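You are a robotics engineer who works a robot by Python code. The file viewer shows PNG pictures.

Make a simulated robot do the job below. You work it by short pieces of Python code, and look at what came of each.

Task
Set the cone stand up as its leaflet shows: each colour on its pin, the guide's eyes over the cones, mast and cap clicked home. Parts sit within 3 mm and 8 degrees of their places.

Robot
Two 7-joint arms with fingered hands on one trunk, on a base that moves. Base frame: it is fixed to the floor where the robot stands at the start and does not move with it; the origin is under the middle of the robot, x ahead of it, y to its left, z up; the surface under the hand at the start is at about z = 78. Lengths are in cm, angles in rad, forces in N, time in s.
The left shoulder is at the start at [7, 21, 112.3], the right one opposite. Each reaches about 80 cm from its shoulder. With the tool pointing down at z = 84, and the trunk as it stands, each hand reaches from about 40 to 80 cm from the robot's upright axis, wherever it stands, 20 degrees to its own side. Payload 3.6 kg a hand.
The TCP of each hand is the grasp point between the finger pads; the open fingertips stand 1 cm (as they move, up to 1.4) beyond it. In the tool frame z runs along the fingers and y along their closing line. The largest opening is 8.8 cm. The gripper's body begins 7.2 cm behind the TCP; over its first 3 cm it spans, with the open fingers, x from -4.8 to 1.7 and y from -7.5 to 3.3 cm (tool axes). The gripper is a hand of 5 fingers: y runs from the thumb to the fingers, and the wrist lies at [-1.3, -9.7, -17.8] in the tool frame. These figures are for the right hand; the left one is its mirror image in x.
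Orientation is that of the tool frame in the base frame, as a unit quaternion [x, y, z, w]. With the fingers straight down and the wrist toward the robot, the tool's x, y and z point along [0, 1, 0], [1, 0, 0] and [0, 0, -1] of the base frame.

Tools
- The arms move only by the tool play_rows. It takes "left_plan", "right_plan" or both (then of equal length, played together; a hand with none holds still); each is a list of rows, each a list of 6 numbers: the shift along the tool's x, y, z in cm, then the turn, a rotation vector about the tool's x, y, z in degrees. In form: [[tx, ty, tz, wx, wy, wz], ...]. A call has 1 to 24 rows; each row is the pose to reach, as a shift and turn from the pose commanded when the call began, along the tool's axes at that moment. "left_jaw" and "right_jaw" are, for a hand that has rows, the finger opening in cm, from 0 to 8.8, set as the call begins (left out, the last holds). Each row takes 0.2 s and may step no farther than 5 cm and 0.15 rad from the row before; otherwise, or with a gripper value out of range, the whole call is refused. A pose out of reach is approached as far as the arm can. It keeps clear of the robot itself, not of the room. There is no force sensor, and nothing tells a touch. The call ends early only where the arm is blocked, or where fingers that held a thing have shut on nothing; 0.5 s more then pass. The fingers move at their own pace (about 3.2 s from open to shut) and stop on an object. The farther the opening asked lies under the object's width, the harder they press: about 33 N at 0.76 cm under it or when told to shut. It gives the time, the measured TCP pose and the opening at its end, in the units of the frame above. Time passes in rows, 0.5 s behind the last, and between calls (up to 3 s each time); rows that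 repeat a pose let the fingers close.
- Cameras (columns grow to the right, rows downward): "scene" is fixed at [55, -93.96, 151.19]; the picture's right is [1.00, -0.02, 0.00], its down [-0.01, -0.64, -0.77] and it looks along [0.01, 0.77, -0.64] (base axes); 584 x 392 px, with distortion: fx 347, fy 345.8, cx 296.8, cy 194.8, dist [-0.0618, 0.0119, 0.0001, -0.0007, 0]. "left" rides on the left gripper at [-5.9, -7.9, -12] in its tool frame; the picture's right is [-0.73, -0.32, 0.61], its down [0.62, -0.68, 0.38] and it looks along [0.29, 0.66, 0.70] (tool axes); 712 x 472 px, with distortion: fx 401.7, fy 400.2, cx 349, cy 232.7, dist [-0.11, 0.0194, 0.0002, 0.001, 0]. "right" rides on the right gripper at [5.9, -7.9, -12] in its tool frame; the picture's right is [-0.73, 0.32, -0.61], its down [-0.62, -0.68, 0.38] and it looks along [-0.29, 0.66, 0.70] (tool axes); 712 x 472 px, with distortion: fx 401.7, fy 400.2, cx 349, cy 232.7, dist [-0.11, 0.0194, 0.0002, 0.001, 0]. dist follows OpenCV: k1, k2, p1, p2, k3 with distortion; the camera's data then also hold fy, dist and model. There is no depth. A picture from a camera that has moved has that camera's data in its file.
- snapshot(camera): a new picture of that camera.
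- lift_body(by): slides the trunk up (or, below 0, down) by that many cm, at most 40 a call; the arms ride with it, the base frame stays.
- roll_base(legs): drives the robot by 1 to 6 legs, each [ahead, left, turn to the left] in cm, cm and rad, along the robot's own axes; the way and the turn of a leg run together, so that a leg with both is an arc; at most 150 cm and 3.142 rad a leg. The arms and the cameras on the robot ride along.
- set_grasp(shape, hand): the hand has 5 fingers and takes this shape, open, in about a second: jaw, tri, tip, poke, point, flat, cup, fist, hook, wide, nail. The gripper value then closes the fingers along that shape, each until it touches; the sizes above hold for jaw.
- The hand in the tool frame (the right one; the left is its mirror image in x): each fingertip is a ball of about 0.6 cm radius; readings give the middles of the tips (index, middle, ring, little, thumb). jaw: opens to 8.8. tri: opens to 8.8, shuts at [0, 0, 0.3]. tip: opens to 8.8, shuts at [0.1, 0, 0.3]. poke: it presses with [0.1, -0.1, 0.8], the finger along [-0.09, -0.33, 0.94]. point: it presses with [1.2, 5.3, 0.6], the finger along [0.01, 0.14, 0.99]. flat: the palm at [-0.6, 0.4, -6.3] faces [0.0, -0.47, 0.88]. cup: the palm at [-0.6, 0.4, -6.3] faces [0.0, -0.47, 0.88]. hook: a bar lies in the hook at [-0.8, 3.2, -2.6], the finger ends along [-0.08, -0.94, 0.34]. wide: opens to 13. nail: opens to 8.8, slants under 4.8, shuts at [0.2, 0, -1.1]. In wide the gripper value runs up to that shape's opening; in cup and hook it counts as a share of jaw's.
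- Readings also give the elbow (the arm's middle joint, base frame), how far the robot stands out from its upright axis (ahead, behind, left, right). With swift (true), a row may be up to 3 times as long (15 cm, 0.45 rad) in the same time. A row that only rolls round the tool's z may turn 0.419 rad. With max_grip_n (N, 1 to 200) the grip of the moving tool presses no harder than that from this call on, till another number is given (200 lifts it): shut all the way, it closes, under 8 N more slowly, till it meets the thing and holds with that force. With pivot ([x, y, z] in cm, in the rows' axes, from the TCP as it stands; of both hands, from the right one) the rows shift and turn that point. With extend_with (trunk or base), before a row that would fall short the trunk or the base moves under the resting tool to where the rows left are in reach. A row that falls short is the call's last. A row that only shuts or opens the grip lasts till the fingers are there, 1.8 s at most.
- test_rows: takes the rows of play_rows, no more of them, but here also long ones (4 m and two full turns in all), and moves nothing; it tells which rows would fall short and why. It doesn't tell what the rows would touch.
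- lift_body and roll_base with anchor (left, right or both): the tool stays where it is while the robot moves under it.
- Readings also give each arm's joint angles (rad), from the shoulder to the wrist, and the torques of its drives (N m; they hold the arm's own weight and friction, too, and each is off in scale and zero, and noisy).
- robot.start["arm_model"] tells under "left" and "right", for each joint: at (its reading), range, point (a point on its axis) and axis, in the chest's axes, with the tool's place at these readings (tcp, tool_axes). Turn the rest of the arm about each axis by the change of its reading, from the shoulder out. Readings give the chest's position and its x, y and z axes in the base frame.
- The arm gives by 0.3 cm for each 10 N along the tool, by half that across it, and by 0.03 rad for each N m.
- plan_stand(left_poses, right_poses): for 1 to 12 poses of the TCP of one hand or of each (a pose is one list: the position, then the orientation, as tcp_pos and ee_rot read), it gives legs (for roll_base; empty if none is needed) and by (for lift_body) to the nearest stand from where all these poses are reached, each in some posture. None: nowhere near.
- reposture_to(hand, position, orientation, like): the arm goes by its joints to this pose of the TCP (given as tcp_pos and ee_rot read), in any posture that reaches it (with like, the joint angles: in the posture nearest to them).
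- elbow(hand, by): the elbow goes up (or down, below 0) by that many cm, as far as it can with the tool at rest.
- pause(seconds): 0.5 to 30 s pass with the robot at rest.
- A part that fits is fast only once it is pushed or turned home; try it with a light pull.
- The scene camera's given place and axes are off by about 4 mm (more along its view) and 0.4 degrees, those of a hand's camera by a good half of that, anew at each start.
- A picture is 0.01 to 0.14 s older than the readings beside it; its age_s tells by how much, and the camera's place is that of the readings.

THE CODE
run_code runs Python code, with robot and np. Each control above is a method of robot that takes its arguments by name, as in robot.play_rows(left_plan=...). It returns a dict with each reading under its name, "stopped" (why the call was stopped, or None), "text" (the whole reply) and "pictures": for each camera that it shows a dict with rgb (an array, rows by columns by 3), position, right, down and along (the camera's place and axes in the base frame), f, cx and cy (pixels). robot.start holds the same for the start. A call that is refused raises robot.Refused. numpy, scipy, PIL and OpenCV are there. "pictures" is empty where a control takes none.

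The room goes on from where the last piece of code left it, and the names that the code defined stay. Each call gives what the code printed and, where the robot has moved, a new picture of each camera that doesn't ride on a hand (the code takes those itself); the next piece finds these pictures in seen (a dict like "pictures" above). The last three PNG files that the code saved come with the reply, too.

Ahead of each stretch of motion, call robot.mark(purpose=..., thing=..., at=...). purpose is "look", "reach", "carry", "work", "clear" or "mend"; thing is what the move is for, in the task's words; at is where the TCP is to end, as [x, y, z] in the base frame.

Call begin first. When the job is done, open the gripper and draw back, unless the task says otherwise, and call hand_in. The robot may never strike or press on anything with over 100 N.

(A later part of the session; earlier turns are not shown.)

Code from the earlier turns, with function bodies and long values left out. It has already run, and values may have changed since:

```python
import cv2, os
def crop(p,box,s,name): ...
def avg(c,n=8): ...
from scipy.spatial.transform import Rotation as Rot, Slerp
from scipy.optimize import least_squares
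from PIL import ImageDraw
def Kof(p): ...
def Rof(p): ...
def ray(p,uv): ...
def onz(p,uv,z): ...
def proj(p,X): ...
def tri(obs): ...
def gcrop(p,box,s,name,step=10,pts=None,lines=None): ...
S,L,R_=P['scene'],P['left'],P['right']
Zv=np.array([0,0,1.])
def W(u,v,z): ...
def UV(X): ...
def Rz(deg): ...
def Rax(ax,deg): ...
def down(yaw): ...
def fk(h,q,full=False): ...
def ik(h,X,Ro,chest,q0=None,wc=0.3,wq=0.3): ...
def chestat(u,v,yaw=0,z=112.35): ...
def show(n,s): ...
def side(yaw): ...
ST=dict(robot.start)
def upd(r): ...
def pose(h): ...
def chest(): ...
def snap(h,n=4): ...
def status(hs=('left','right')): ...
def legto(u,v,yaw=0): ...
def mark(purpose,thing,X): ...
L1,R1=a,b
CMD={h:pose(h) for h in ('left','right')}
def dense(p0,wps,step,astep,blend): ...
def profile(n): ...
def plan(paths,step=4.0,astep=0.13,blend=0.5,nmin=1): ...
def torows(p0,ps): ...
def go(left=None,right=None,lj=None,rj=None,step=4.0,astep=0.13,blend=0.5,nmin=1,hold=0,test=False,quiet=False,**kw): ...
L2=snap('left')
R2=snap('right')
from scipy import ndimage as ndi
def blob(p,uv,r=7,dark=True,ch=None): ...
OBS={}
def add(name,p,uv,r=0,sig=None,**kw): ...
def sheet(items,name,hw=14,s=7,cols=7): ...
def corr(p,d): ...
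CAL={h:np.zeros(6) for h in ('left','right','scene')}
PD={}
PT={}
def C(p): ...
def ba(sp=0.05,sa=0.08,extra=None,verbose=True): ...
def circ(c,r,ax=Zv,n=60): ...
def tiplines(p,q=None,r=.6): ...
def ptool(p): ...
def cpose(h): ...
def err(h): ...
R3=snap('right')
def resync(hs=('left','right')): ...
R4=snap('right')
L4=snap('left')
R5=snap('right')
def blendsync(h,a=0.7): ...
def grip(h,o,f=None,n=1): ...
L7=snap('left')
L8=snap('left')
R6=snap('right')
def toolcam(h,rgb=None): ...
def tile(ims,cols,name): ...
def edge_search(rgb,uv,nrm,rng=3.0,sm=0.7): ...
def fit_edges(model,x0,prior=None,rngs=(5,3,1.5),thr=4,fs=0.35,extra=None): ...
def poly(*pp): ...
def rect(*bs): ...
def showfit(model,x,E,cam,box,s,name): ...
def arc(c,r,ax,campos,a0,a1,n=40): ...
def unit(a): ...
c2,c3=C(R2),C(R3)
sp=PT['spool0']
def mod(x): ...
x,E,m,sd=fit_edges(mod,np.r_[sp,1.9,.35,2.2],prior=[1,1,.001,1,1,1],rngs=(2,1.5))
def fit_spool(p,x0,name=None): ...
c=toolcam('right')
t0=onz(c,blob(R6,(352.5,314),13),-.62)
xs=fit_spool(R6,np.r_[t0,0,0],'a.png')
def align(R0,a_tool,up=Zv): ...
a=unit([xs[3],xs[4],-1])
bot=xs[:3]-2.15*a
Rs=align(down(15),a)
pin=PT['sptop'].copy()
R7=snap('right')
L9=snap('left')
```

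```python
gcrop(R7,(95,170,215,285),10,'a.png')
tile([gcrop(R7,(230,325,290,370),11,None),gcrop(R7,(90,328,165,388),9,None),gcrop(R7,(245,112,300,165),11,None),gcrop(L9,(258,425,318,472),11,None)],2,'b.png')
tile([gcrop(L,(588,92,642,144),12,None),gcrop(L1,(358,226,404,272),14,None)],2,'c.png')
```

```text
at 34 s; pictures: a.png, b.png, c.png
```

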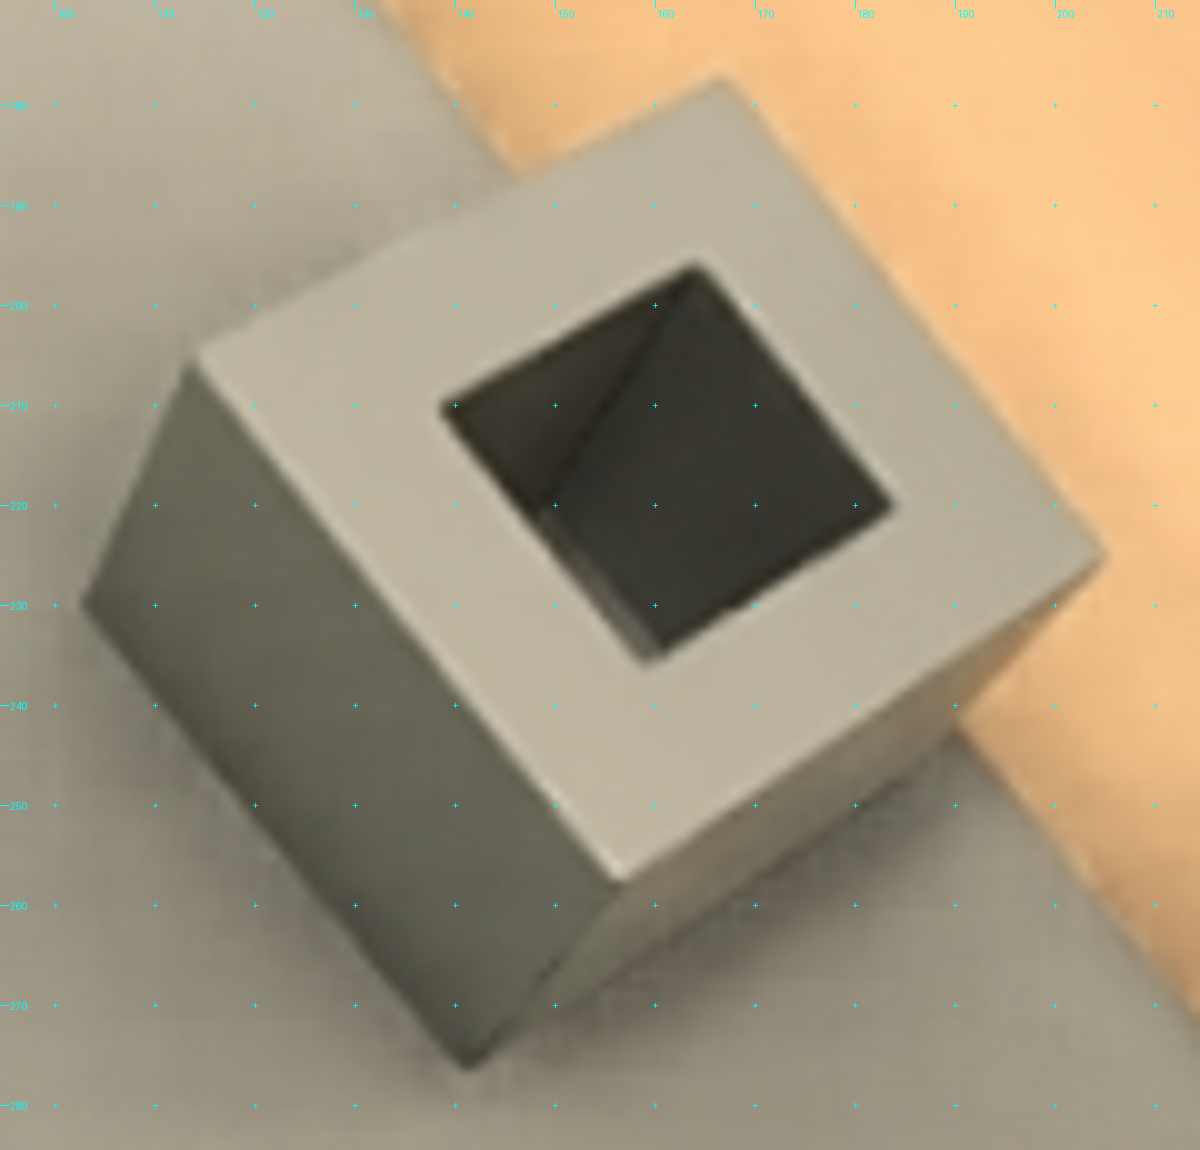

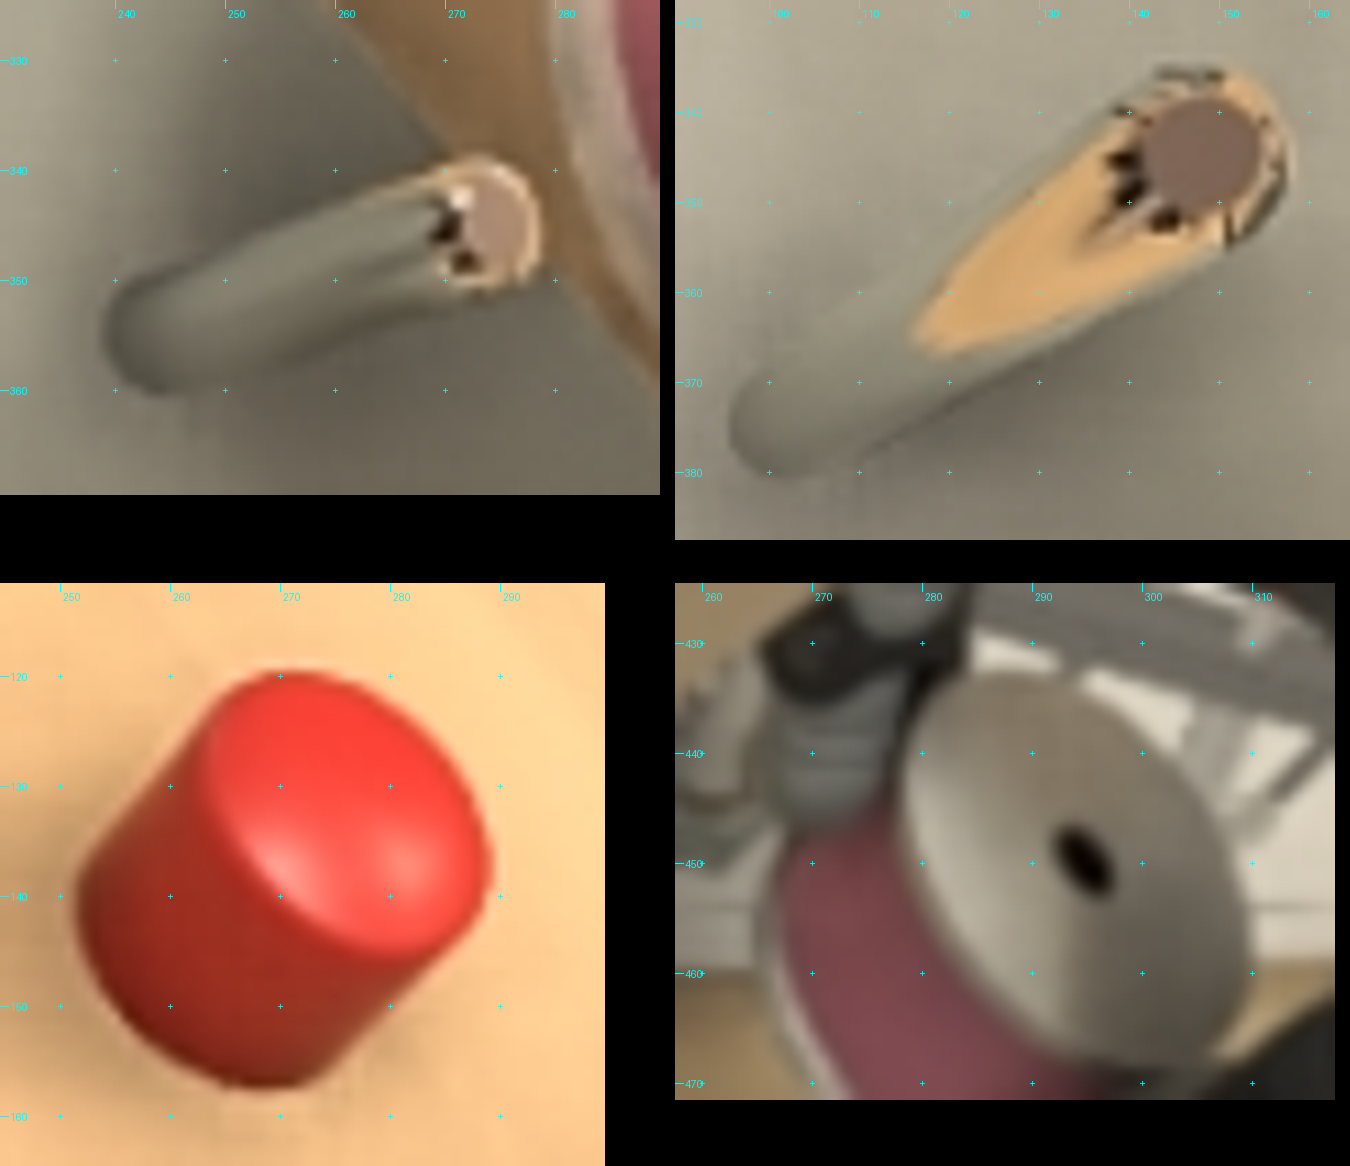

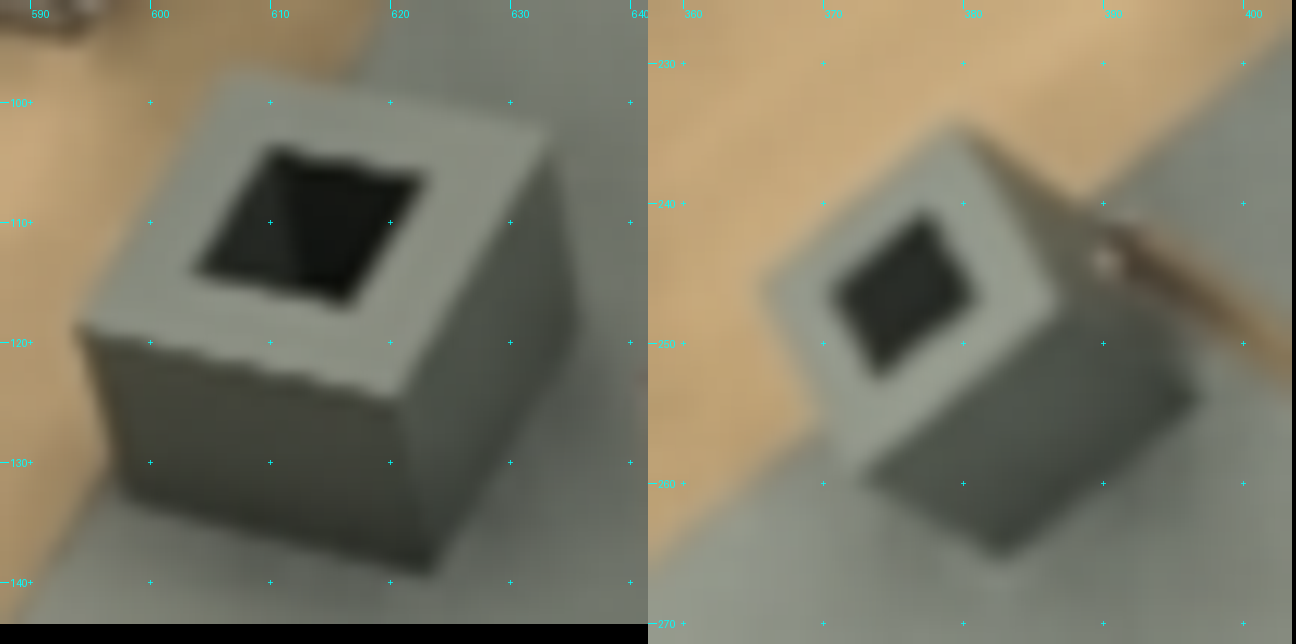

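```python
import time
HANDPOLY={'right':np.array([(712,245),(575,172),(500,145),(455,148),(380,168),(325,225),(305,275),(268,300),(265,400),(250,440),(255,472),(300,472),(420,425),(497,372),(530,445),(565,472),(712,472)],np.int32)}
HANDPOLY['left']=np.array([(0,245),(135,175),(205,147),(250,150),(320,175),(365,215),(395,275),(432,300),(435,400),(452,440),(448,472),(400,472),(280,420),(210,362),(175,435),(140,472),(0,472)],np.int32)
def freemask(h):
    m=np.full((472,712),255,np.uint8); cv2.fillPoly(m,[HANDPOLY[h]],0); return m
sift=cv2.SIFT_create(contrastThreshold=0.02)
def kp(p): return sift.detectAndCompute(cv2.cvtColor(p['rgb'],cv2.COLOR_RGB2GRAY),freemask(p['h']))
pts=[]
for pa,pb in [(R_,R1),(R_,R6),(R6,R7),(L1,R_),(L2,R1),(L,L8),(L,R6),(L,R7),(L1,R1)]:
    (ka,da),(kb,db)=kp(pa),kp(pb); n=0
    for m,m2 in cv2.BFMatcher().knnMatch(da,db,k=2):
        if m.distance<.85*m2.distance:
            X,e=tri([(C(pa),np.array(ka[m.queryIdx].pt)),(C(pb),np.array(kb[m.trainIdx].pt))])
            if np.abs(e).max()<2.5 and 60<UV(X)[1]<82 and 79<X[2]<105: pts.append(UV(X)); n+=1
    print(pa['id'],pb['id'],n)
pts=np.array(pts); PL={}
for k,sel in (('R',pts[:,0]>4),('L',pts[:,0]<-6)):
    q=pts[sel]; s=least_squares(lambda x:x[0]+x[1]*(q[:,2]-78)+x[2]*q[:,0]-q[:,1],[63,.6,0],loss='cauchy',f_scale=.2); print(k,len(q),s.x,np.median(np.abs(s.fun))); PL[k]=s.x
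```

```text
1 3 55
1 16 92
16 17 36
2 1 153
4 3 78
0 15 29
0 16 37
0 17 5
2 3 69
R 488 [62.511  0.579 -0.005] 0.1253733198394542
L 64 [64.191  0.57   0.055] 0.21403105385268617
at 34 s; pictures: none, as the robot has not moved
```

```python
import scipy.sparse as sps, scipy.sparse.linalg as spl
def plane(k):
    v0,sz,su=PL[k]; o=W(0,v0,78); ea=unit(W(1,su,0)); eb=W(0,sz,1); eb=unit(eb-ea*(eb@ea)); return o,ea,eb
PRANGE={'R':(5,45,1,26.5),'L':(-47,-7,1,26.5)}; RES=0.05
def rectify(p,k):
    o,ea,eb=plane(k); a0,a1,b0,b1=PRANGE[k]; A,B=np.meshgrid(np.arange(a0-2,a1+2,RES),np.arange(b0-2,b1+2,RES))
    X=o+A[...,None]*ea+B[...,None]*eb; c=C(p); Xc=(X.reshape(-1,3)-c['position'])@Rof(c)
    uv=proj(c,X.reshape(-1,3)); uv[(Xc[:,2]<1)|(np.hypot(Xc[:,0],Xc[:,1])>1.4*Xc[:,2])]=-99; uv=uv.reshape(*A.shape,2).astype(np.float32)
    g=cv2.remap(p['rgb'].astype(np.float32)[...,1:].mean(2),uv[...,0],uv[...,1],cv2.INTER_CUBIC)
    fm=freemask(p['h']) if p['h']!='scene' else np.full(p['rgb'].shape[:2],255,np.uint8)
    m=cv2.remap(fm,uv[...,0],uv[...,1],cv2.INTER_NEAREST); m=cv2.erode(m,np.ones((41,41),np.uint8),borderValue=0); m[:38]=0;m[-38:]=0;m[:,:38]=0;m[:,-38:]=0
    return g,m,uv
FE={'R':[],'L':[]}
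def track(p,new=False,sr=10):
    cnt=0
    for k in 'RL':
        g,m,uv=rectify(p,k)
        if not m.any(): continue
        for name,(x,y),t in FE[k]:
            if not m[y,x] or p['id'] in OBS[name]: continue
            r=cv2.matchTemplate(cv2.GaussianBlur(g[y-18-sr:y+19+sr,x-18-sr:x+19+sr],(0,0),1),t,cv2.TM_CCOEFF_NORMED); j,i=np.unravel_index(r.argmax(),r.shape)
            if r[j,i]<.85 or not(0<i<2*sr and 0<j<2*sr): continue
            gr=np.array([r[j,i+1]-r[j,i-1],r[j+1,i]-r[j-1,i]])/2; hxy=(r[j+1,i+1]+r[j-1,i-1]-r[j+1,i-1]-r[j-1,i+1])/4
            H=np.array([[r[j,i+1]+r[j,i-1]-2*r[j,i],hxy],[hxy,r[j+1,i]+r[j-1,i]-2*r[j,i]]])
            if np.linalg.eigvalsh(H).max()>-.004: continue
            d=-np.linalg.solve(H,gr); xx,yy=x+i-sr+d[0],y+j-sr+d[1]
            add(name,p,[ndi.map_coordinates(uv[...,c],[[yy],[xx]],order=1)[0] for c in (0,1)],sig=.3); cnt+=1
        if new:
            mm=m.copy()
            for _,(x,y),_ in FE[k]: cv2.circle(mm,(x,y),30,0,-1)
            gb=cv2.GaussianBlur(g,(0,0),1); cs=cv2.goodFeaturesToTrack(gb,150,.03,30,mask=mm,blockSize=21)
            for x,y in ([] if cs is None else cs[:,0].astype(int)):
                name='f%s%d'%(k,len(FE[k])); FE[k].append((name,(int(x),int(y)),gb[y-18:y+19,x-18:x+19].copy())); add(name,p,uv[y,x],sig=.3)
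    return cnt
def ba(sp=0.06,sa=0.08,it=5,verbose=False):
    names=[n for n in OBS if len(OBS[n])>=2]
    pics={p['id']:p for n in names for p,_,_ in OBS[n].values()}; ids=[i for i in pics if pics[i]['h']!='scene']; hs=['left','right','scene']
    for n in names:
        if n not in PT: PT[n]=tri([(C(p),uv) for p,uv,_ in OBS[n].values()])[0]
    X=np.array([PT[n] for n in names]); X0=X.copy(); o=18+6*len(ids); N=o+X.size
    for i in ids: PD.setdefault(i,np.zeros(6))
    per={i:[(k,OBS[n][i][1],OBS[n][i][2]) for k,n in enumerate(names) if i in OBS[n]] for i in pics}
    per={i:(np.array([a[0] for a in l]),np.array([a[1] for a in l]),np.array([a[2] for a in l])) for i,l in per.items()}
    pw=np.r_[[1/.2]*12,[1/.45]*6,np.tile([1/sp]*3+[1/sa]*3,len(ids)),np.full(X.size,1/20.)]
    for _ in range(it):
        I=[];J=[];V=[];rs=[];r0=0;rep={}
        for i,p in pics.items():
            k,uv,sg=per[i]; d=CAL[p['h']]+PD.get(i,0); c=corr(p,d); u0=proj(c,X[k]); e=u0-uv; en=np.linalg.norm(e,axis=1); rep[i]=(len(k),round(float(np.median(en)),2))
            w=np.repeat(1/sg/np.sqrt(1+(en/sg/2)**2),2); rows=r0+np.arange(2*len(k)); r0+=2*len(k); rs.append(e.ravel()*w)
            for a in range(6):
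                dd=d.copy(); dd[a]+=1e-4; g=(proj(corr(p,dd),X[k])-u0).ravel()/1e-4*w
                for col in [6*hs.index(p['h'])+a]+([18+6*ids.index(i)+a] if i in ids else []): I.append(rows);J.append(np.full(len(rows),col));V.append(g)
            for a in range(3):
                g=(proj(c,X[k]+1e-4*np.eye(3)[a])-u0).ravel()/1e-4*w; I.append(rows);J.append(o+3*np.repeat(k,2)+a);V.append(g)
        Jm=sps.csr_matrix((np.concatenate(V),(np.concatenate(I),np.concatenate(J))),shape=(r0,N)); r=np.concatenate(rs)
        xp=np.r_[np.concatenate([CAL[h] for h in hs]+[PD[i] for i in ids]),(X-X0).ravel()]
        dx=-spl.spsolve((Jm.T@Jm+sps.diags(pw**2)).tocsc(),Jm.T@r+pw**2*xp)
        for j,h in enumerate(hs): CAL[h]=CAL[h]+dx[6*j:6*j+6]
        for j,i in enumerate(ids): PD[i]=PD[i]+dx[18+6*j:24+6*j]
        X=X+dx[o:].reshape(-1,3)
    PT.update(zip(names,X))
    if verbose:
        print(CAL)
        for i in sorted(ids): print(i,pics[i]['h'],PD[i],rep[i])
def pr(*ns):
    for n in ns: print(n,UV(PT[n]),[(i,float(np.round(np.linalg.norm(proj(C(p),PT[n])[0]-uv),1))) for i,(p,uv,_) in OBS[n].items()])
t=time.time()
for p,new in [(R6,1),(R7,0),(R_,1),(R1,1),(L,1),(L1,0),(L2,0),(L9,0),(R5,0),(L4,0),(L7,0)]: print(p['id'],track(p,new),end='; ')
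add('sptop',R7,(274.2,344.7),sig=.3); add('spbot',R7,(243.8,354.9),sig=.5); add('pin3top',R7,(148,344.7),sig=.3); add('pin3bot',R7,(101.5,374.6),sig=.5)
for n,a,b,c_ in [('s_bl',(164.2,195.5),(603.2,114.2),(370.3,246.3)),('s_br',(184.2,220.1),(610,103.4),(377.4,240.2)),('s_fr',(159.5,236.2),(623.5,106),(381,246.9)),('s_fl',(138.2,210.2),(616.6,117.5),(373.8,253))]:
    add(n,R7,a,sig=.3); add(n,L,b,sig=.5); add(n,L1,c_,sig=.5)
add('sock',R7,(161.7,215.2),sig=.4)
ba(verbose=True); print(time.time()-t)
pr('sptop','spbot','pin2top','pin3top','pin3bot','pin4top','sock','s_bl','s_br','s_fr','s_fl','spool0')
```

```text
16 0; 17 9; 1 26; 3 22; 0 22; 2 77; 4 18; 18 5; 10 0; 9 9; 13 5; {'left': array([-0.121, -0.094, -0.082, -0.001,  0.062,  0.12 ]), 'right': array([ 0.071,  0.079,  0.254,  0.127,  0.112, -0.039]), 'scene': array([ 0.241, -0.027, -0.245,  0.048,  0.365, -0.247])}
0 left [ 0.027 -0.032 -0.018  0.034  0.056 -0.023] (39, 0.05)
1 right [ 0.01  -0.004  0.004  0.025  0.032  0.003] (75, 0.04)
2 left [-0.002  0.061 -0.043 -0.068 -0.005  0.06 ] (96, 0.06)
3 right [ 0.014  0.    -0.012 -0.003  0.013  0.01 ] (55, 0.03)
4 left [ 0.023 -0.058  0.101  0.027  0.068 -0.048] (27, 0.05)
5 right [ 0.01   0.057 -0.014 -0.049  0.011 -0.01 ] (4, 0.14)
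6 right [-0.035 -0.033  0.017  0.022 -0.019 -0.006] (2, 0.12)
9 left [-0.064 -0.     0.012  0.018 -0.098  0.038] (16, 0.05)
10 right [-0.01   0.02  -0.018 -0.012 -0.014 -0.021] (3, 0.23)
11 left [ 0.003  0.028 -0.044 -0.024 -0.004 -0.013] (5, 0.24)
13 left [ 0.008 -0.013 -0.004  0.013  0.004  0.013] (5, 0.04)
16 right [ 0.032 -0.051 -0.     0.063 -0.023  0.027] (41, 0.04)
17 right [-0.013  0.019  0.045 -0.024  0.017 -0.009] (18, 0.04)
18 left [-0.007  0.006 -0.01  -0.001 -0.011 -0.008] (5, 0.05)
2.1650238037109375
sptop [ 7.813 57.569 82.932] [(2, 0.4), (-1, 0.3), (1, 0.5), (0, 0.3), (16, 0.1), (17, 0.1)]
spbot [ 7.811 57.546 79.623] [(2, 0.4), (-1, 0.2), (1, 0.8), (0, 0.5), (16, 0.2), (17, 0.3)]
pin2top [-4.147 51.933 87.887] [(2, 0.0), (-1, 0.1), (0, 0.0)]
pin3top [ 3.852 51.97  87.935] [(2, 0.8), (-1, 0.3), (0, 0.6), (17, 0.0)]
pin3bot [ 3.832 51.877 79.72 ] [(2, 0.3), (-1, 0.2), (0, 0.7), (17, 0.1)]
pin4top [11.838 51.996 87.855] [(2, 0.3), (-1, 0.4), (1, 0.1)]
sock [-0.178 57.506 82.61 ] [(-1, 0.1), (0, 0.1), (2, 0.1), (17, 0.1)]
s_bl [-0.926 58.236 82.619] [(17, 0.0), (0, 0.3), (2, 0.1)]
s_br [ 0.562 58.24  82.641] [(17, 0.0), (0, 0.0), (2, 0.1)]
s_fr [ 0.59  56.771 82.635] [(17, 0.0), (0, 0.0), (2, 0.2)]
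s_fl [-0.918 56.782 82.574] [(17, 0.0), (0, 0.1), (2, 0.1)]
spool0 [71.07  58.771 80.181] [(1, 0.1), (-1, 0.1), (5, 0.1), (6, 0.1)]
at 34 s; pictures: none, as the robot has not moved
```

```python
def tighten():
    for n in OBS:
        if n[:2] in ('fR','fL'):
            for i,(p,uv,s) in OBS[n].items(): OBS[n][i]=(p,uv,.12)
tighten(); ba(); print(CAL); pr('sptop','spbot','sock')
def tpose(p):
    c=C(p); t=toolcam(p['h']); Rm=Rof(c)@Rof(t).T; return c['position']-Rm@t['position'],Rm
xs=fit_spool(R7,np.r_[onz(toolcam('right'),blob(R7,(353.5,314),13),-.55),0,0])
X,Rm=tpose(R7); a=unit([xs[3],xs[4],-1]); bot=xs[:3]-2.15*a
print('tool-cmd',UV(X-CMD['right'][0]),'bottom',UV(X+Rm@bot),'axis',UV(Rm@a),'pin',UV(PT['sptop']))
print('top by fit',UV(X+Rm@xs[:3]),'by two cams',UV(tri([(C(R7),blob(R7,(353.5,314),13)),(C(L9),blob(L9,(294.6,449.8),7))])[0]))
```

```text
{'left': array([-0.103, -0.087, -0.094, -0.002,  0.054,  0.114]), 'right': array([ 0.075,  0.094,  0.248,  0.151,  0.112, -0.033]), 'scene': array([ 0.227, -0.007, -0.259,  0.056,  0.372, -0.251])}
sptop [ 7.813 57.572 82.935] [(2, 0.4), (-1, 0.3), (1, 0.4), (0, 0.3), (16, 0.1), (17, 0.1)]
spbot [ 7.809 57.549 79.628] [(2, 0.4), (-1, 0.2), (1, 0.9), (0, 0.6), (16, 0.3), (17, 0.3)]
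sock [-0.178 57.505 82.619] [(-1, 0.1), (0, 0.1), (2, 0.1), (17, 0.1)]
spool [-0.519 -0.092 -0.636 -0.025  0.004] res 0.13252871525308205 [0.008 0.011 0.017 0.003 0.003]
tool-cmd [-0.09   0.027  0.048] bottom [ 7.723 57.667 86.818] axis [0.004 0.014 1.   ] pin [ 7.813 57.572 82.935]
top by fit [ 7.731 57.697 88.968] by two cams [ 7.763 57.728 88.948]
at 34 s; pictures: none, as the robot has not moved
```

```python
def loc(p,new=False):
    n=track(p,new); tighten(); ba(it=3); print('pic',p['id'],'features',n,PD.get(p['id']))
def shift(h,du=0,dv=0,dz=0): return (CMD[h][0]+W(du,dv,dz),CMD[h][1])
go(right=[shift('right',.075,-.11,-3.6)],step=1.6,quiet=True)
R8=snap('right'); loc(R8)
def spoolstate(p):
    global xs
    xs=fit_spool(p,np.r_[onz(toolcam('right'),blob(p,(353.5,314),14),xs[2]),xs[3:]])
    X,Rm=tpose(p); a=unit([xs[3],xs[4],-1]); bot=xs[:3]-2.15*a
    print('tool-cmd',UV(X-CMD['right'][0]),'bottom',UV(X+Rm@bot),'axis',UV(Rm@a),'pin',UV(PT['sptop']))
spoolstate(R8)
gcrop(R8,(0,0,712,472),2,'a.png',50,pts=proj(C(R8),[PT[n] for n in ('s_bl','s_br','s_fr','s_fl','pin3top')]))
```

```text
pic 19 features 10 [ 0.055  0.03  -0.064  0.01   0.014  0.016]
spool [-0.43  -0.15  -0.652 -0.013 -0.001] res 0.10769506299420997 [0.008 0.013 0.019 0.003 0.003]
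tool-cmd [-0.073  0.121  0.139] bottom [ 7.767 57.589 83.323] axis [-0.007  0.006  1.   ] pin [ 7.802 57.565 82.921]
at 36 s; pictures: scene, a.png
```

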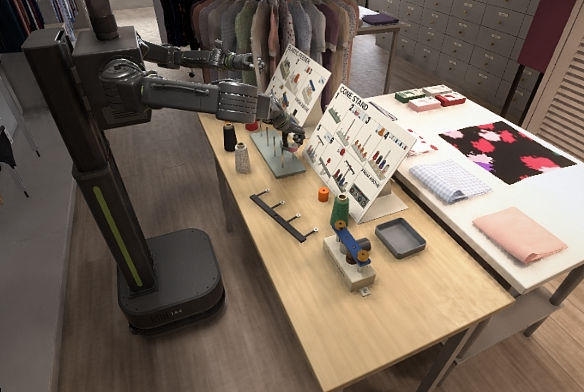

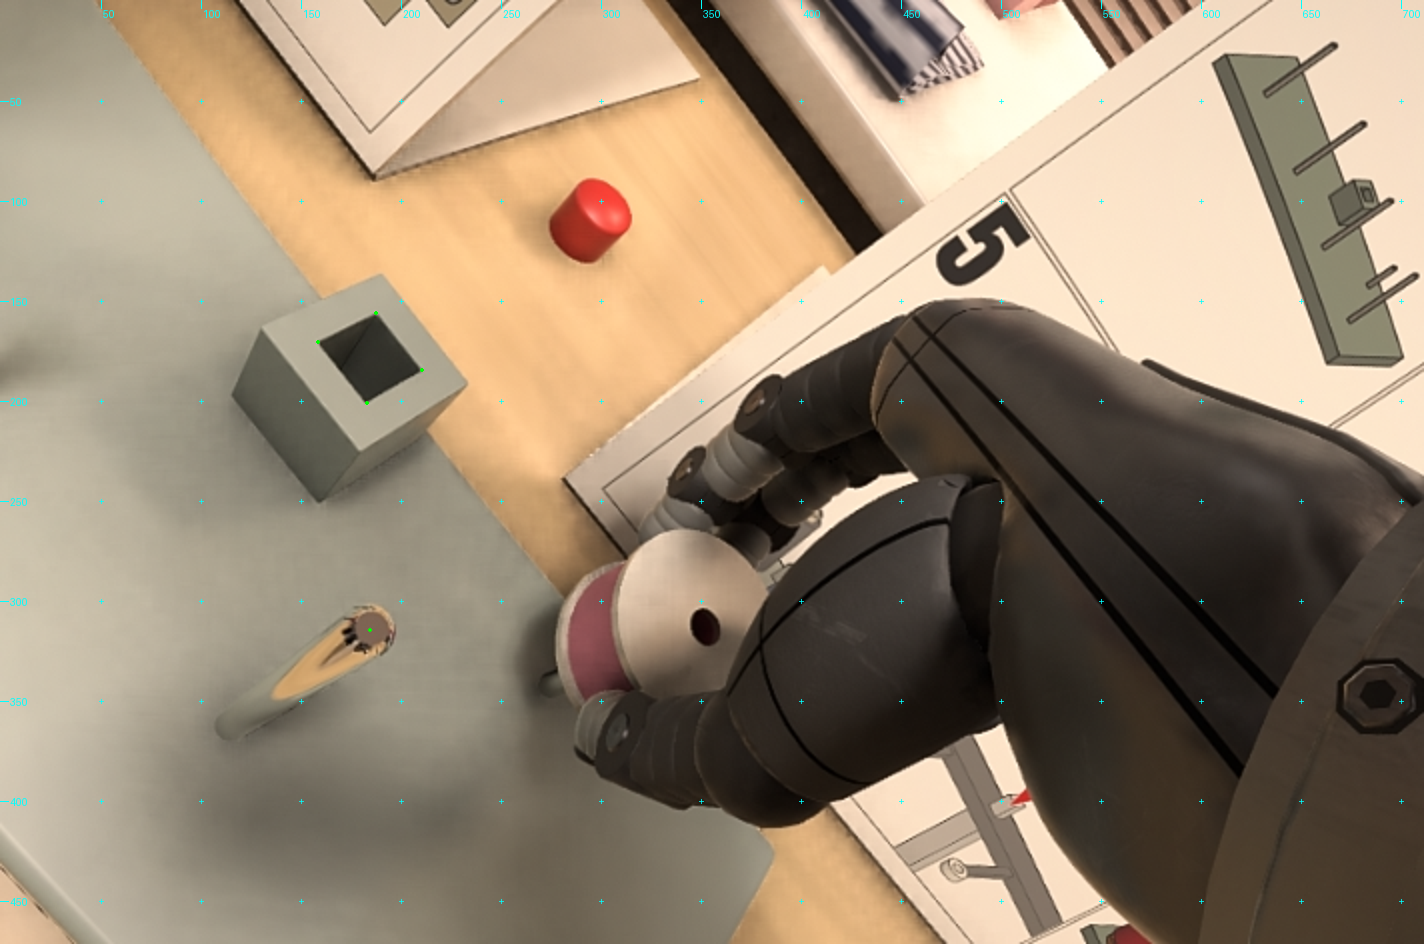

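```python
go(right=[shift('right',.04,-.025,-1.0)],step=.5,quiet=True)
R9=snap('right'); loc(R9); spoolstate(R9); print(ST['right_joint torques'])
gcrop(R9,(200,200,450,420),4,'a.png',50)
```

```text
pic 20 features 8 [-0.039 -0.02  -0.048 -0.047 -0.004  0.051]
spool [-0.461 -0.133 -0.667 -0.007  0.007] res 0.12324935290234565 [0.008 0.012 0.018 0.003 0.003]
tool-cmd [-0.06   0.144  0.13 ] bottom [ 7.862 57.599 82.331] axis [-0.015  0.011  1.   ] pin [ 7.806 57.586 82.912]
[12.61, 0.96, 4.79, 0.88, -0.36, -0.35, 0.0]
at 37 s; pictures: scene, a.png
```

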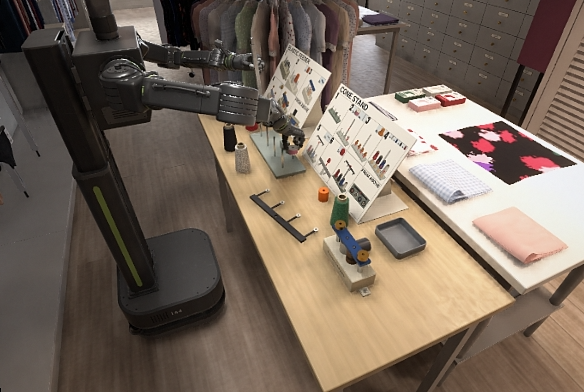

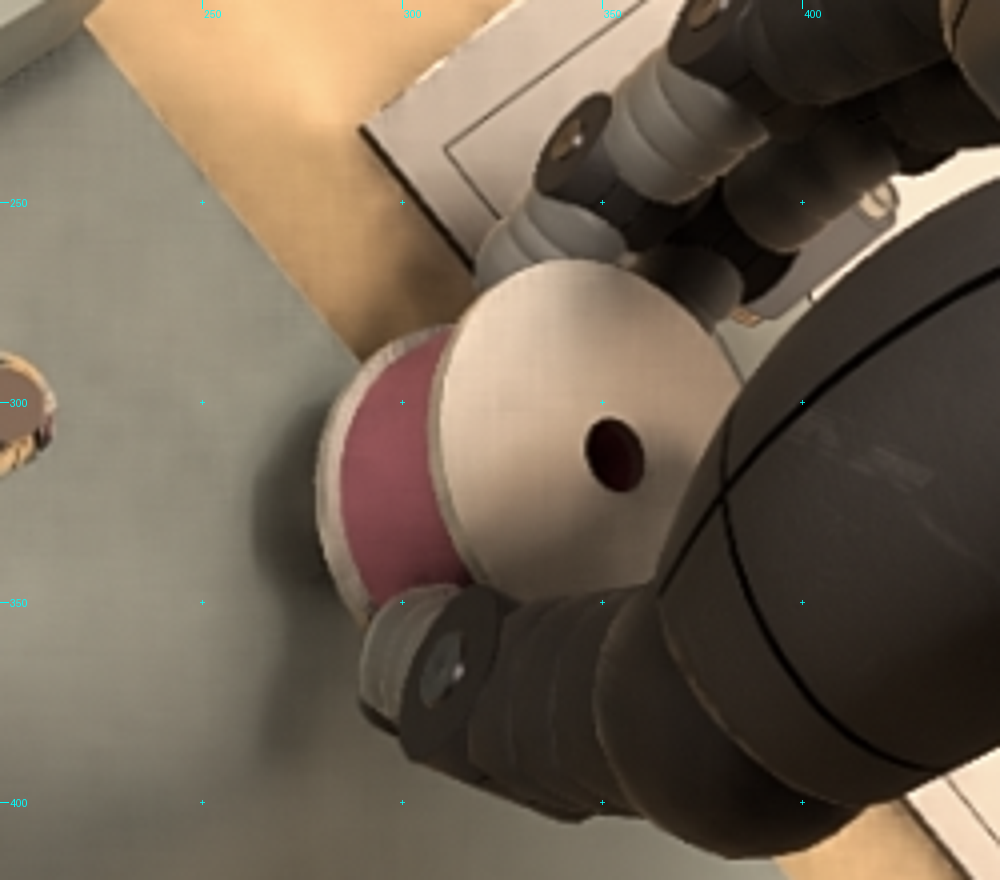

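```python
go(right=[shift('right',-.03,-.03,-2.65)],step=1.2,quiet=True)
R10=snap('right'); loc(R10); print('tool-cmd',UV(tpose(R10)[0]-CMD['right'][0]))
mark('clear','spool',CMD['right'][0]+[0,0,6])
grip('right',4.9)
R11=snap('right')
tile([gcrop(R10,(200,200,450,420),2.8,None,50),gcrop(R11,(200,200,450,420),2.8,None,50)],2,'a.png')
def sil(c0,r0,c1,r1,campos,sgn,t0=.1,t1=.9,n=12):
    a=unit(c1-c0); out=[]
    for t in np.linspace(t0,t1,n):
        c=c0+(c1-c0)*t; r=r0+(r1-r0)*t; e=campos-c; hgt=e@a; e=e-a*hgt; d=np.linalg.norm(e); e1=e/d; e2=np.cross(a,e1)
        cs=np.clip((r+(r1-r0)/np.linalg.norm(c1-c0)*hgt)/d,-1,1); out.append(c+r*(cs*e1+sgn*np.sqrt(1-cs*cs)*e2))
    return np.array(out)
cs_=[C(R6),C(R7),C(R8)]
def mod(x):
    b=x[:3]; r,h=x[3:5]; o=[]
    for c in cs_:
        cp=c['position']; o+=[(c,arc(b,r,Zv,cp,-75,75,20),None),(c,arc(b+h*Zv,r,Zv,cp,105,255,20),None),(c,sil(b,r,b+h*Zv,r,cp,1),None),(c,sil(b,r,b+h*Zv,r,cp,-1),None)]
    return o
x,E,m,sd=fit_edges(mod,np.r_[W(-1.8,70,78.1),1,1.5]); print(UV(x[:3]),x[3:],m,sd); capfit=x
tile([showfit(mod,x,E,cs_[0],(90,170,140,220),9,None),showfit(mod,x,E,cs_[1],(245,113,295,163),9,None),showfit(mod,x,E,cs_[2],(270,85,320,135),9,None)],3,'b.png')
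print('leaflet corners',UV(tri([(C(R7),(168.5,124)),(C(R6),(23.5,190.5))])[0]),UV(tri([(C(R7),(255,261)),(C(R6),(85.5,296.5))])[0]),UV(tri([(C(R7),(327.5,64)),(C(R6),(193.5,119.5))])[0]),UV(onz(C(R8),(411,132.5),78.2)))
```

```text
pic 21 features 2 [ 0.087  0.007 -0.05   0.009  0.061  0.025]
tool-cmd [-0.142  0.107  0.114]
right t 39.8 open 4.88 [[0.73, 3.05, 0.26], [-0.87, 2.99, 0.3], [-2.07, -0.58, -4.68], [-3.11, -0.68, -5.23], [-0.05, -3.17, 0.19]] None
[-1.892 69.815 77.996] [1.073 1.799] 0.11588913150179789 [0.009 0.008 0.014 0.003 0.012]
leaflet corners [-6.073 64.111 78.074] [ 4.332 62.614 78.388] [-6.119 83.084 78.192] [ 4.214 81.97  78.2  ]
at 40 s; pictures: scene, a.png, b.png
```

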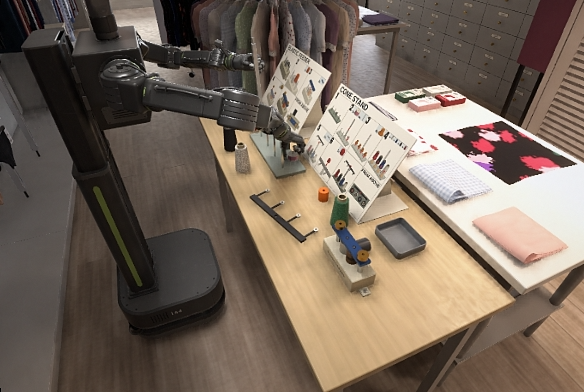

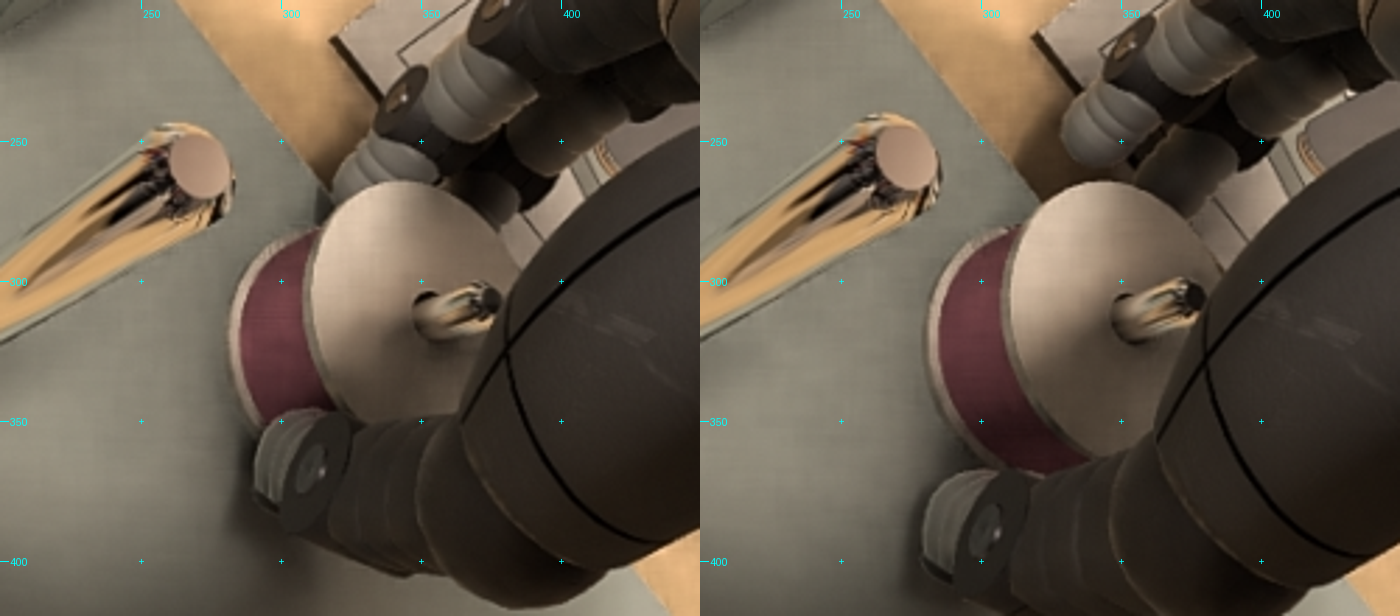

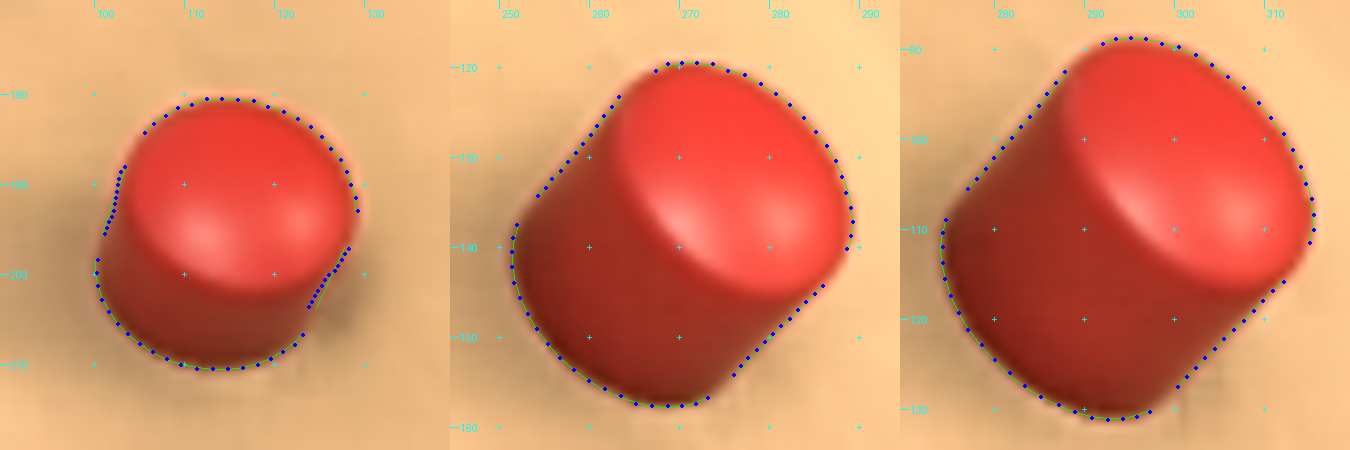

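```python
def syncto(p):
    CMD[p['h']]=tpose(p)
CMD['right']=(CMD['right'][0]+W(-.08,.11,.11),CMD['right'][1])
capb=capfit[:3]; gc=capb+[0,0,1.38]
rw=[(CMD['right'][0]+[0,0,7],down(15)),(W(3,59,92.5),down(10)),(W(-1.9,62,91.5),down(5)),(W(-1.9,68.5,85.5),down(5))]
lw=[(W(-20,48,109.5),CMD['left'][1])]
go(right=rw+[(gc,down(5))],left=lw,test=True)
pl=plan({'right':rw,'left':lw},step=3.5)
for (X,Rm),(Y,_) in zip(pl['right'],pl['left']): print(np.round(UV(X),1),'cam',np.round(UV(X+Rm@[6.5,-9.5,-13.7]),1),'left',np.round(UV(Y),1))
```

```text
11 rows: every row is in reach
left fingertips at the last pose, as now bent (base frame): [[37.9, 36.3, 110.1], [38.0, 36.4, 108.5], [38.1, 36.7, 107.2], [37.6, 37.6, 105.9], [36.0, 35.6, 109.4]]
right fingertips at the last pose, as now bent (base frame): [[66.7, 29.6, 79.0], [67.3, 28.2, 79.0], [64.7, 25.4, 83.9], [65.0, 24.5, 84.4], [61.5, 26.2, 79.0]]
[ 7.3 57.6 82.7] cam [ 3.3 46.7 96.3] left [-10.9  51.  109.7]
[ 7.3 57.6 85.5] cam [ 3.3 46.7 99.1] left [-11.8  50.7 109.7]
[ 6.5 57.8 88.6] cam [  2.5  47.  102.3] left [-13.   50.3 109.6]
[ 4.5 58.5 90.9] cam [  0.   47.9 104.6] left [-14.2  49.9 109.6]
[ 1.9 59.7 92.1] cam [ -3.   49.3 105.8] left [-15.3  49.6 109.6]
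[-0.6 61.4 91.6] cam [ -6.1  51.3 105.3] left [-16.5  49.2 109.6]
[-1.8 63.6 90. ] cam [ -7.5  53.5 103.7] left [-17.7  48.8 109.5]
[-1.9 66.  87.8] cam [ -7.5  56.  101.5] left [-18.8  48.4 109.5]
[-1.9 67.8 86.2] cam [-7.5 57.7 99.9] left [-19.7  48.1 109.5]
[-1.9 68.5 85.5] cam [-7.5 58.5 99.2] left [-20.   48.  109.5]
at 40 s; pictures: scene
```

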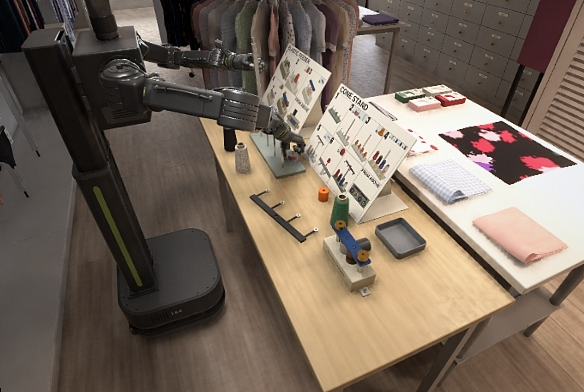

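```python
mark('reach','cap',gc)
lw=[(W(-19,47,109.5),CMD['left'][1])]
go(right=rw,left=lw,step=3.5)
R12=snap('right'); L10=snap('left'); loc(R12); loc(L10); print('tool-cmd',UV(tpose(R12)[0]-CMD['right'][0]),ST['left_fingertips'])
gcrop(R12,(0,0,712,472),2,'a.png',50,lines=[proj(C(R12),circ(capb,1.08)),proj(C(R12),circ(capb+1.8*Zv,1.08))]); gcrop(L10,(0,0,712,472),2,'b.png',50)
```

```text
t 43.4 stopped None chest [ -8.096   1.995 116.71 ]
left uvz [-18.946  46.888 109.51 ] open 0.6 q [ 0.48  1.22 -0.71  2.25  0.29  0.07  2.38] elb [-57.  16. 107.]
right uvz [-1.776 68.533 85.33 ] open 4.88 q [ 1.52  0.28 -1.97  1.14 -2.08  0.78 -2.01] elb [ 19.  39. 114.]
  left meas-cmd [ 0.054 -0.112  0.01 ] deg [-0.05   0.035 -0.03 ]
  right meas-cmd [ 0.124  0.033 -0.17 ] deg [0.184 0.137 0.213]
pic 23 features 7 [-0.022  0.001  0.013  0.002 -0.024 -0.051]
pic 24 features 3 [ 0.038 -0.013  0.018  0.009  0.053  0.017]
tool-cmd [ 0.047  0.056 -0.153] [[-0.62, 0.93, 0.31], [1.05, 0.79, 0.2], [2.27, 0.73, 0.08], [3.56, 0.39, -0.92], [-0.05, -1.17, 0.22]]
at 43 s; pictures: scene, a.png, b.png
```

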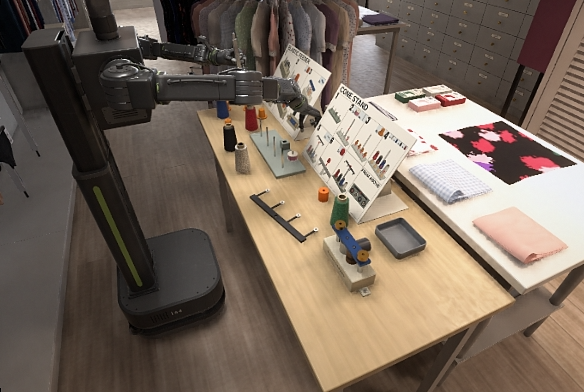

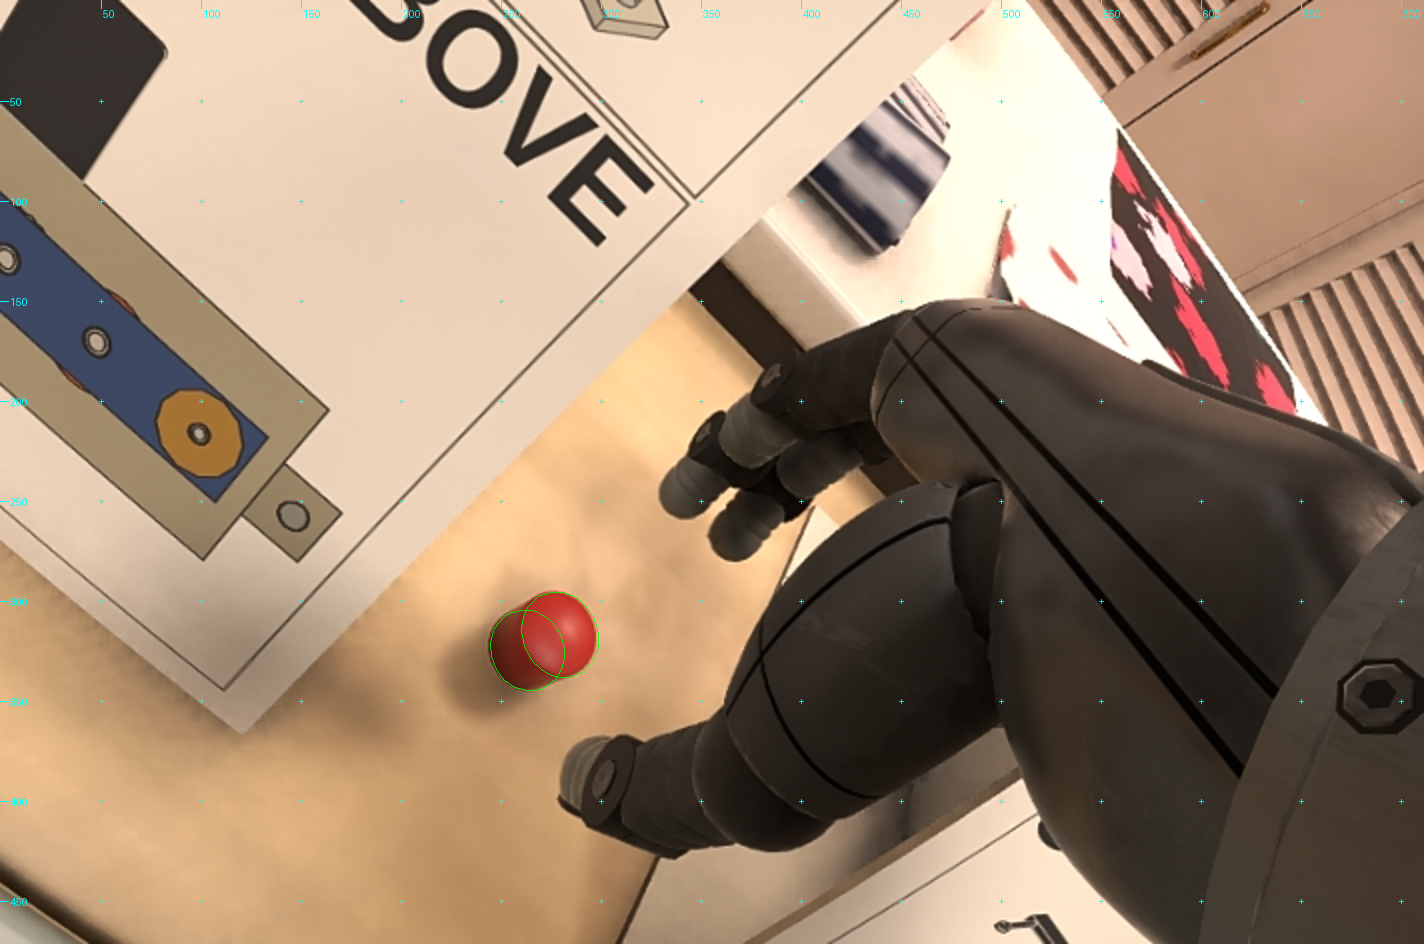

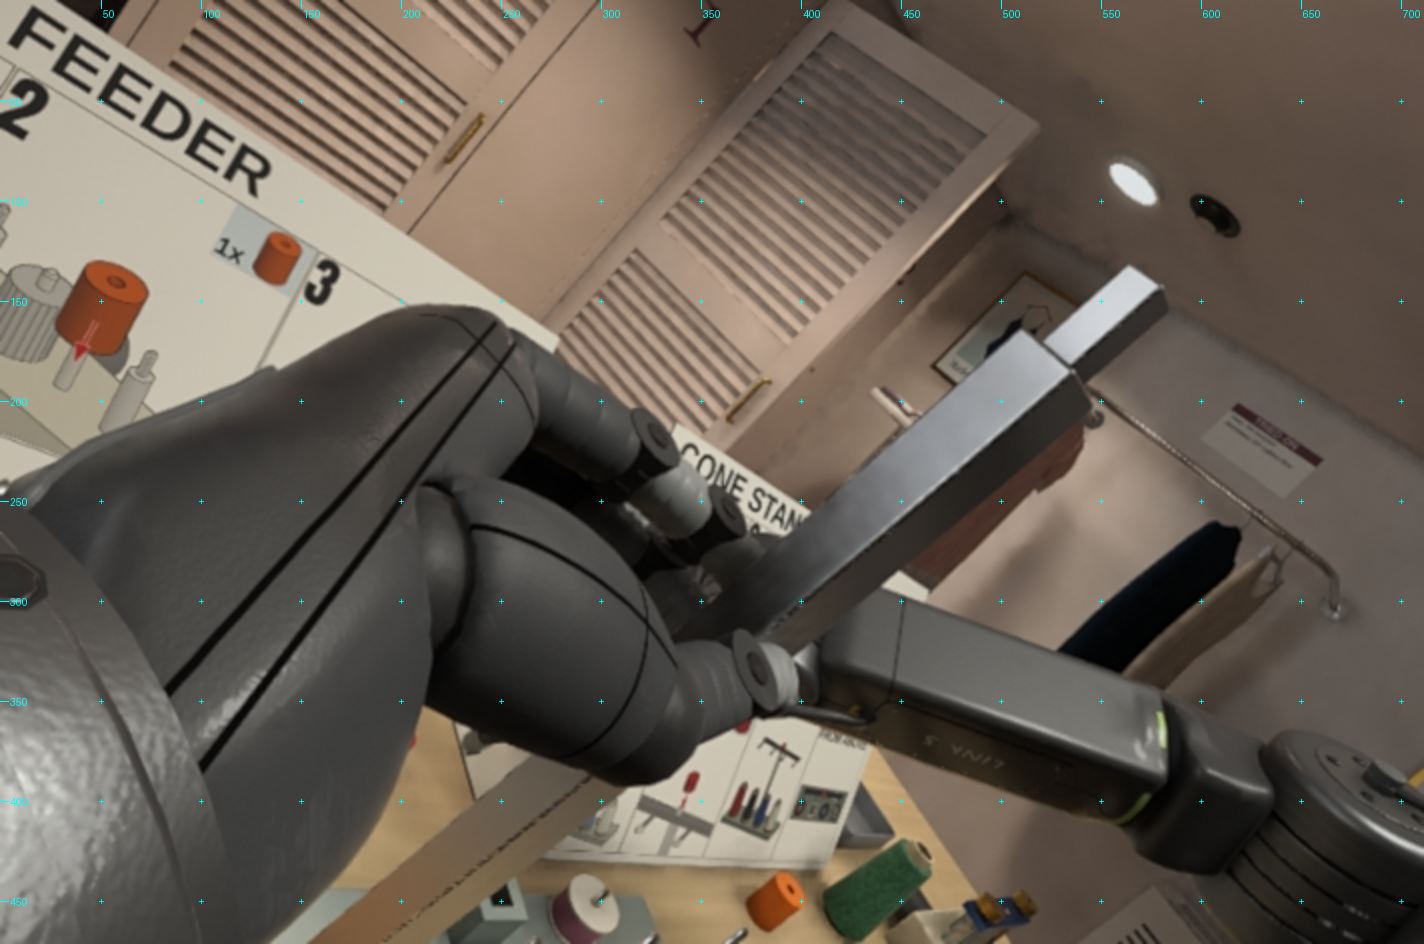

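```python
CMD['right']=(CMD['right'][0]+W(.03,.04,-.1),CMD['right'][1])
go(right=[(gc+[0,0,3],down(5)),(gc,down(5))],rj=3.6,step=2.5,quiet=True)
R13=snap('right'); loc(R13); X,Rm=tpose(R13); print('tool-cmd',UV(X-CMD['right'][0]),'cap in tool',Rm.T@(capb-X),ST['right_fingertips'])
if np.linalg.norm(X-CMD['right'][0])<.25:
    grip('right',0,16)
R14=snap('right')
tile([gcrop(p,(240,220,420,400),4,None,50,lines=[proj(C(R13),circ(capb,1.08)),proj(C(R13),circ(capb+1.8*Zv,1.08))]) for p in (R13,R14)],2,'a.png')
```

```text
pic 25 features 4 [ 0.035 -0.003 -0.052 -0.014  0.015 -0.049]
tool-cmd [-0.115  0.133  0.075] cap in tool [-0.106 -0.144  1.454] [[0.66, 2.33, 0.27], [-0.67, 2.46, 0.28], [-2.11, -0.55, -4.62], [-3.11, -0.68, -5.23], [-0.01, -2.47, 0.21]]
right t 46.9 open 1.6 [[0.72, 1.32, 0.31], [-0.79, 1.3, 0.31], [-2.14, -0.55, -5.28], [-2.98, -0.61, -5.69], [0.09, -1.28, 0.22]] None
at 47 s; pictures: scene, a.png
```

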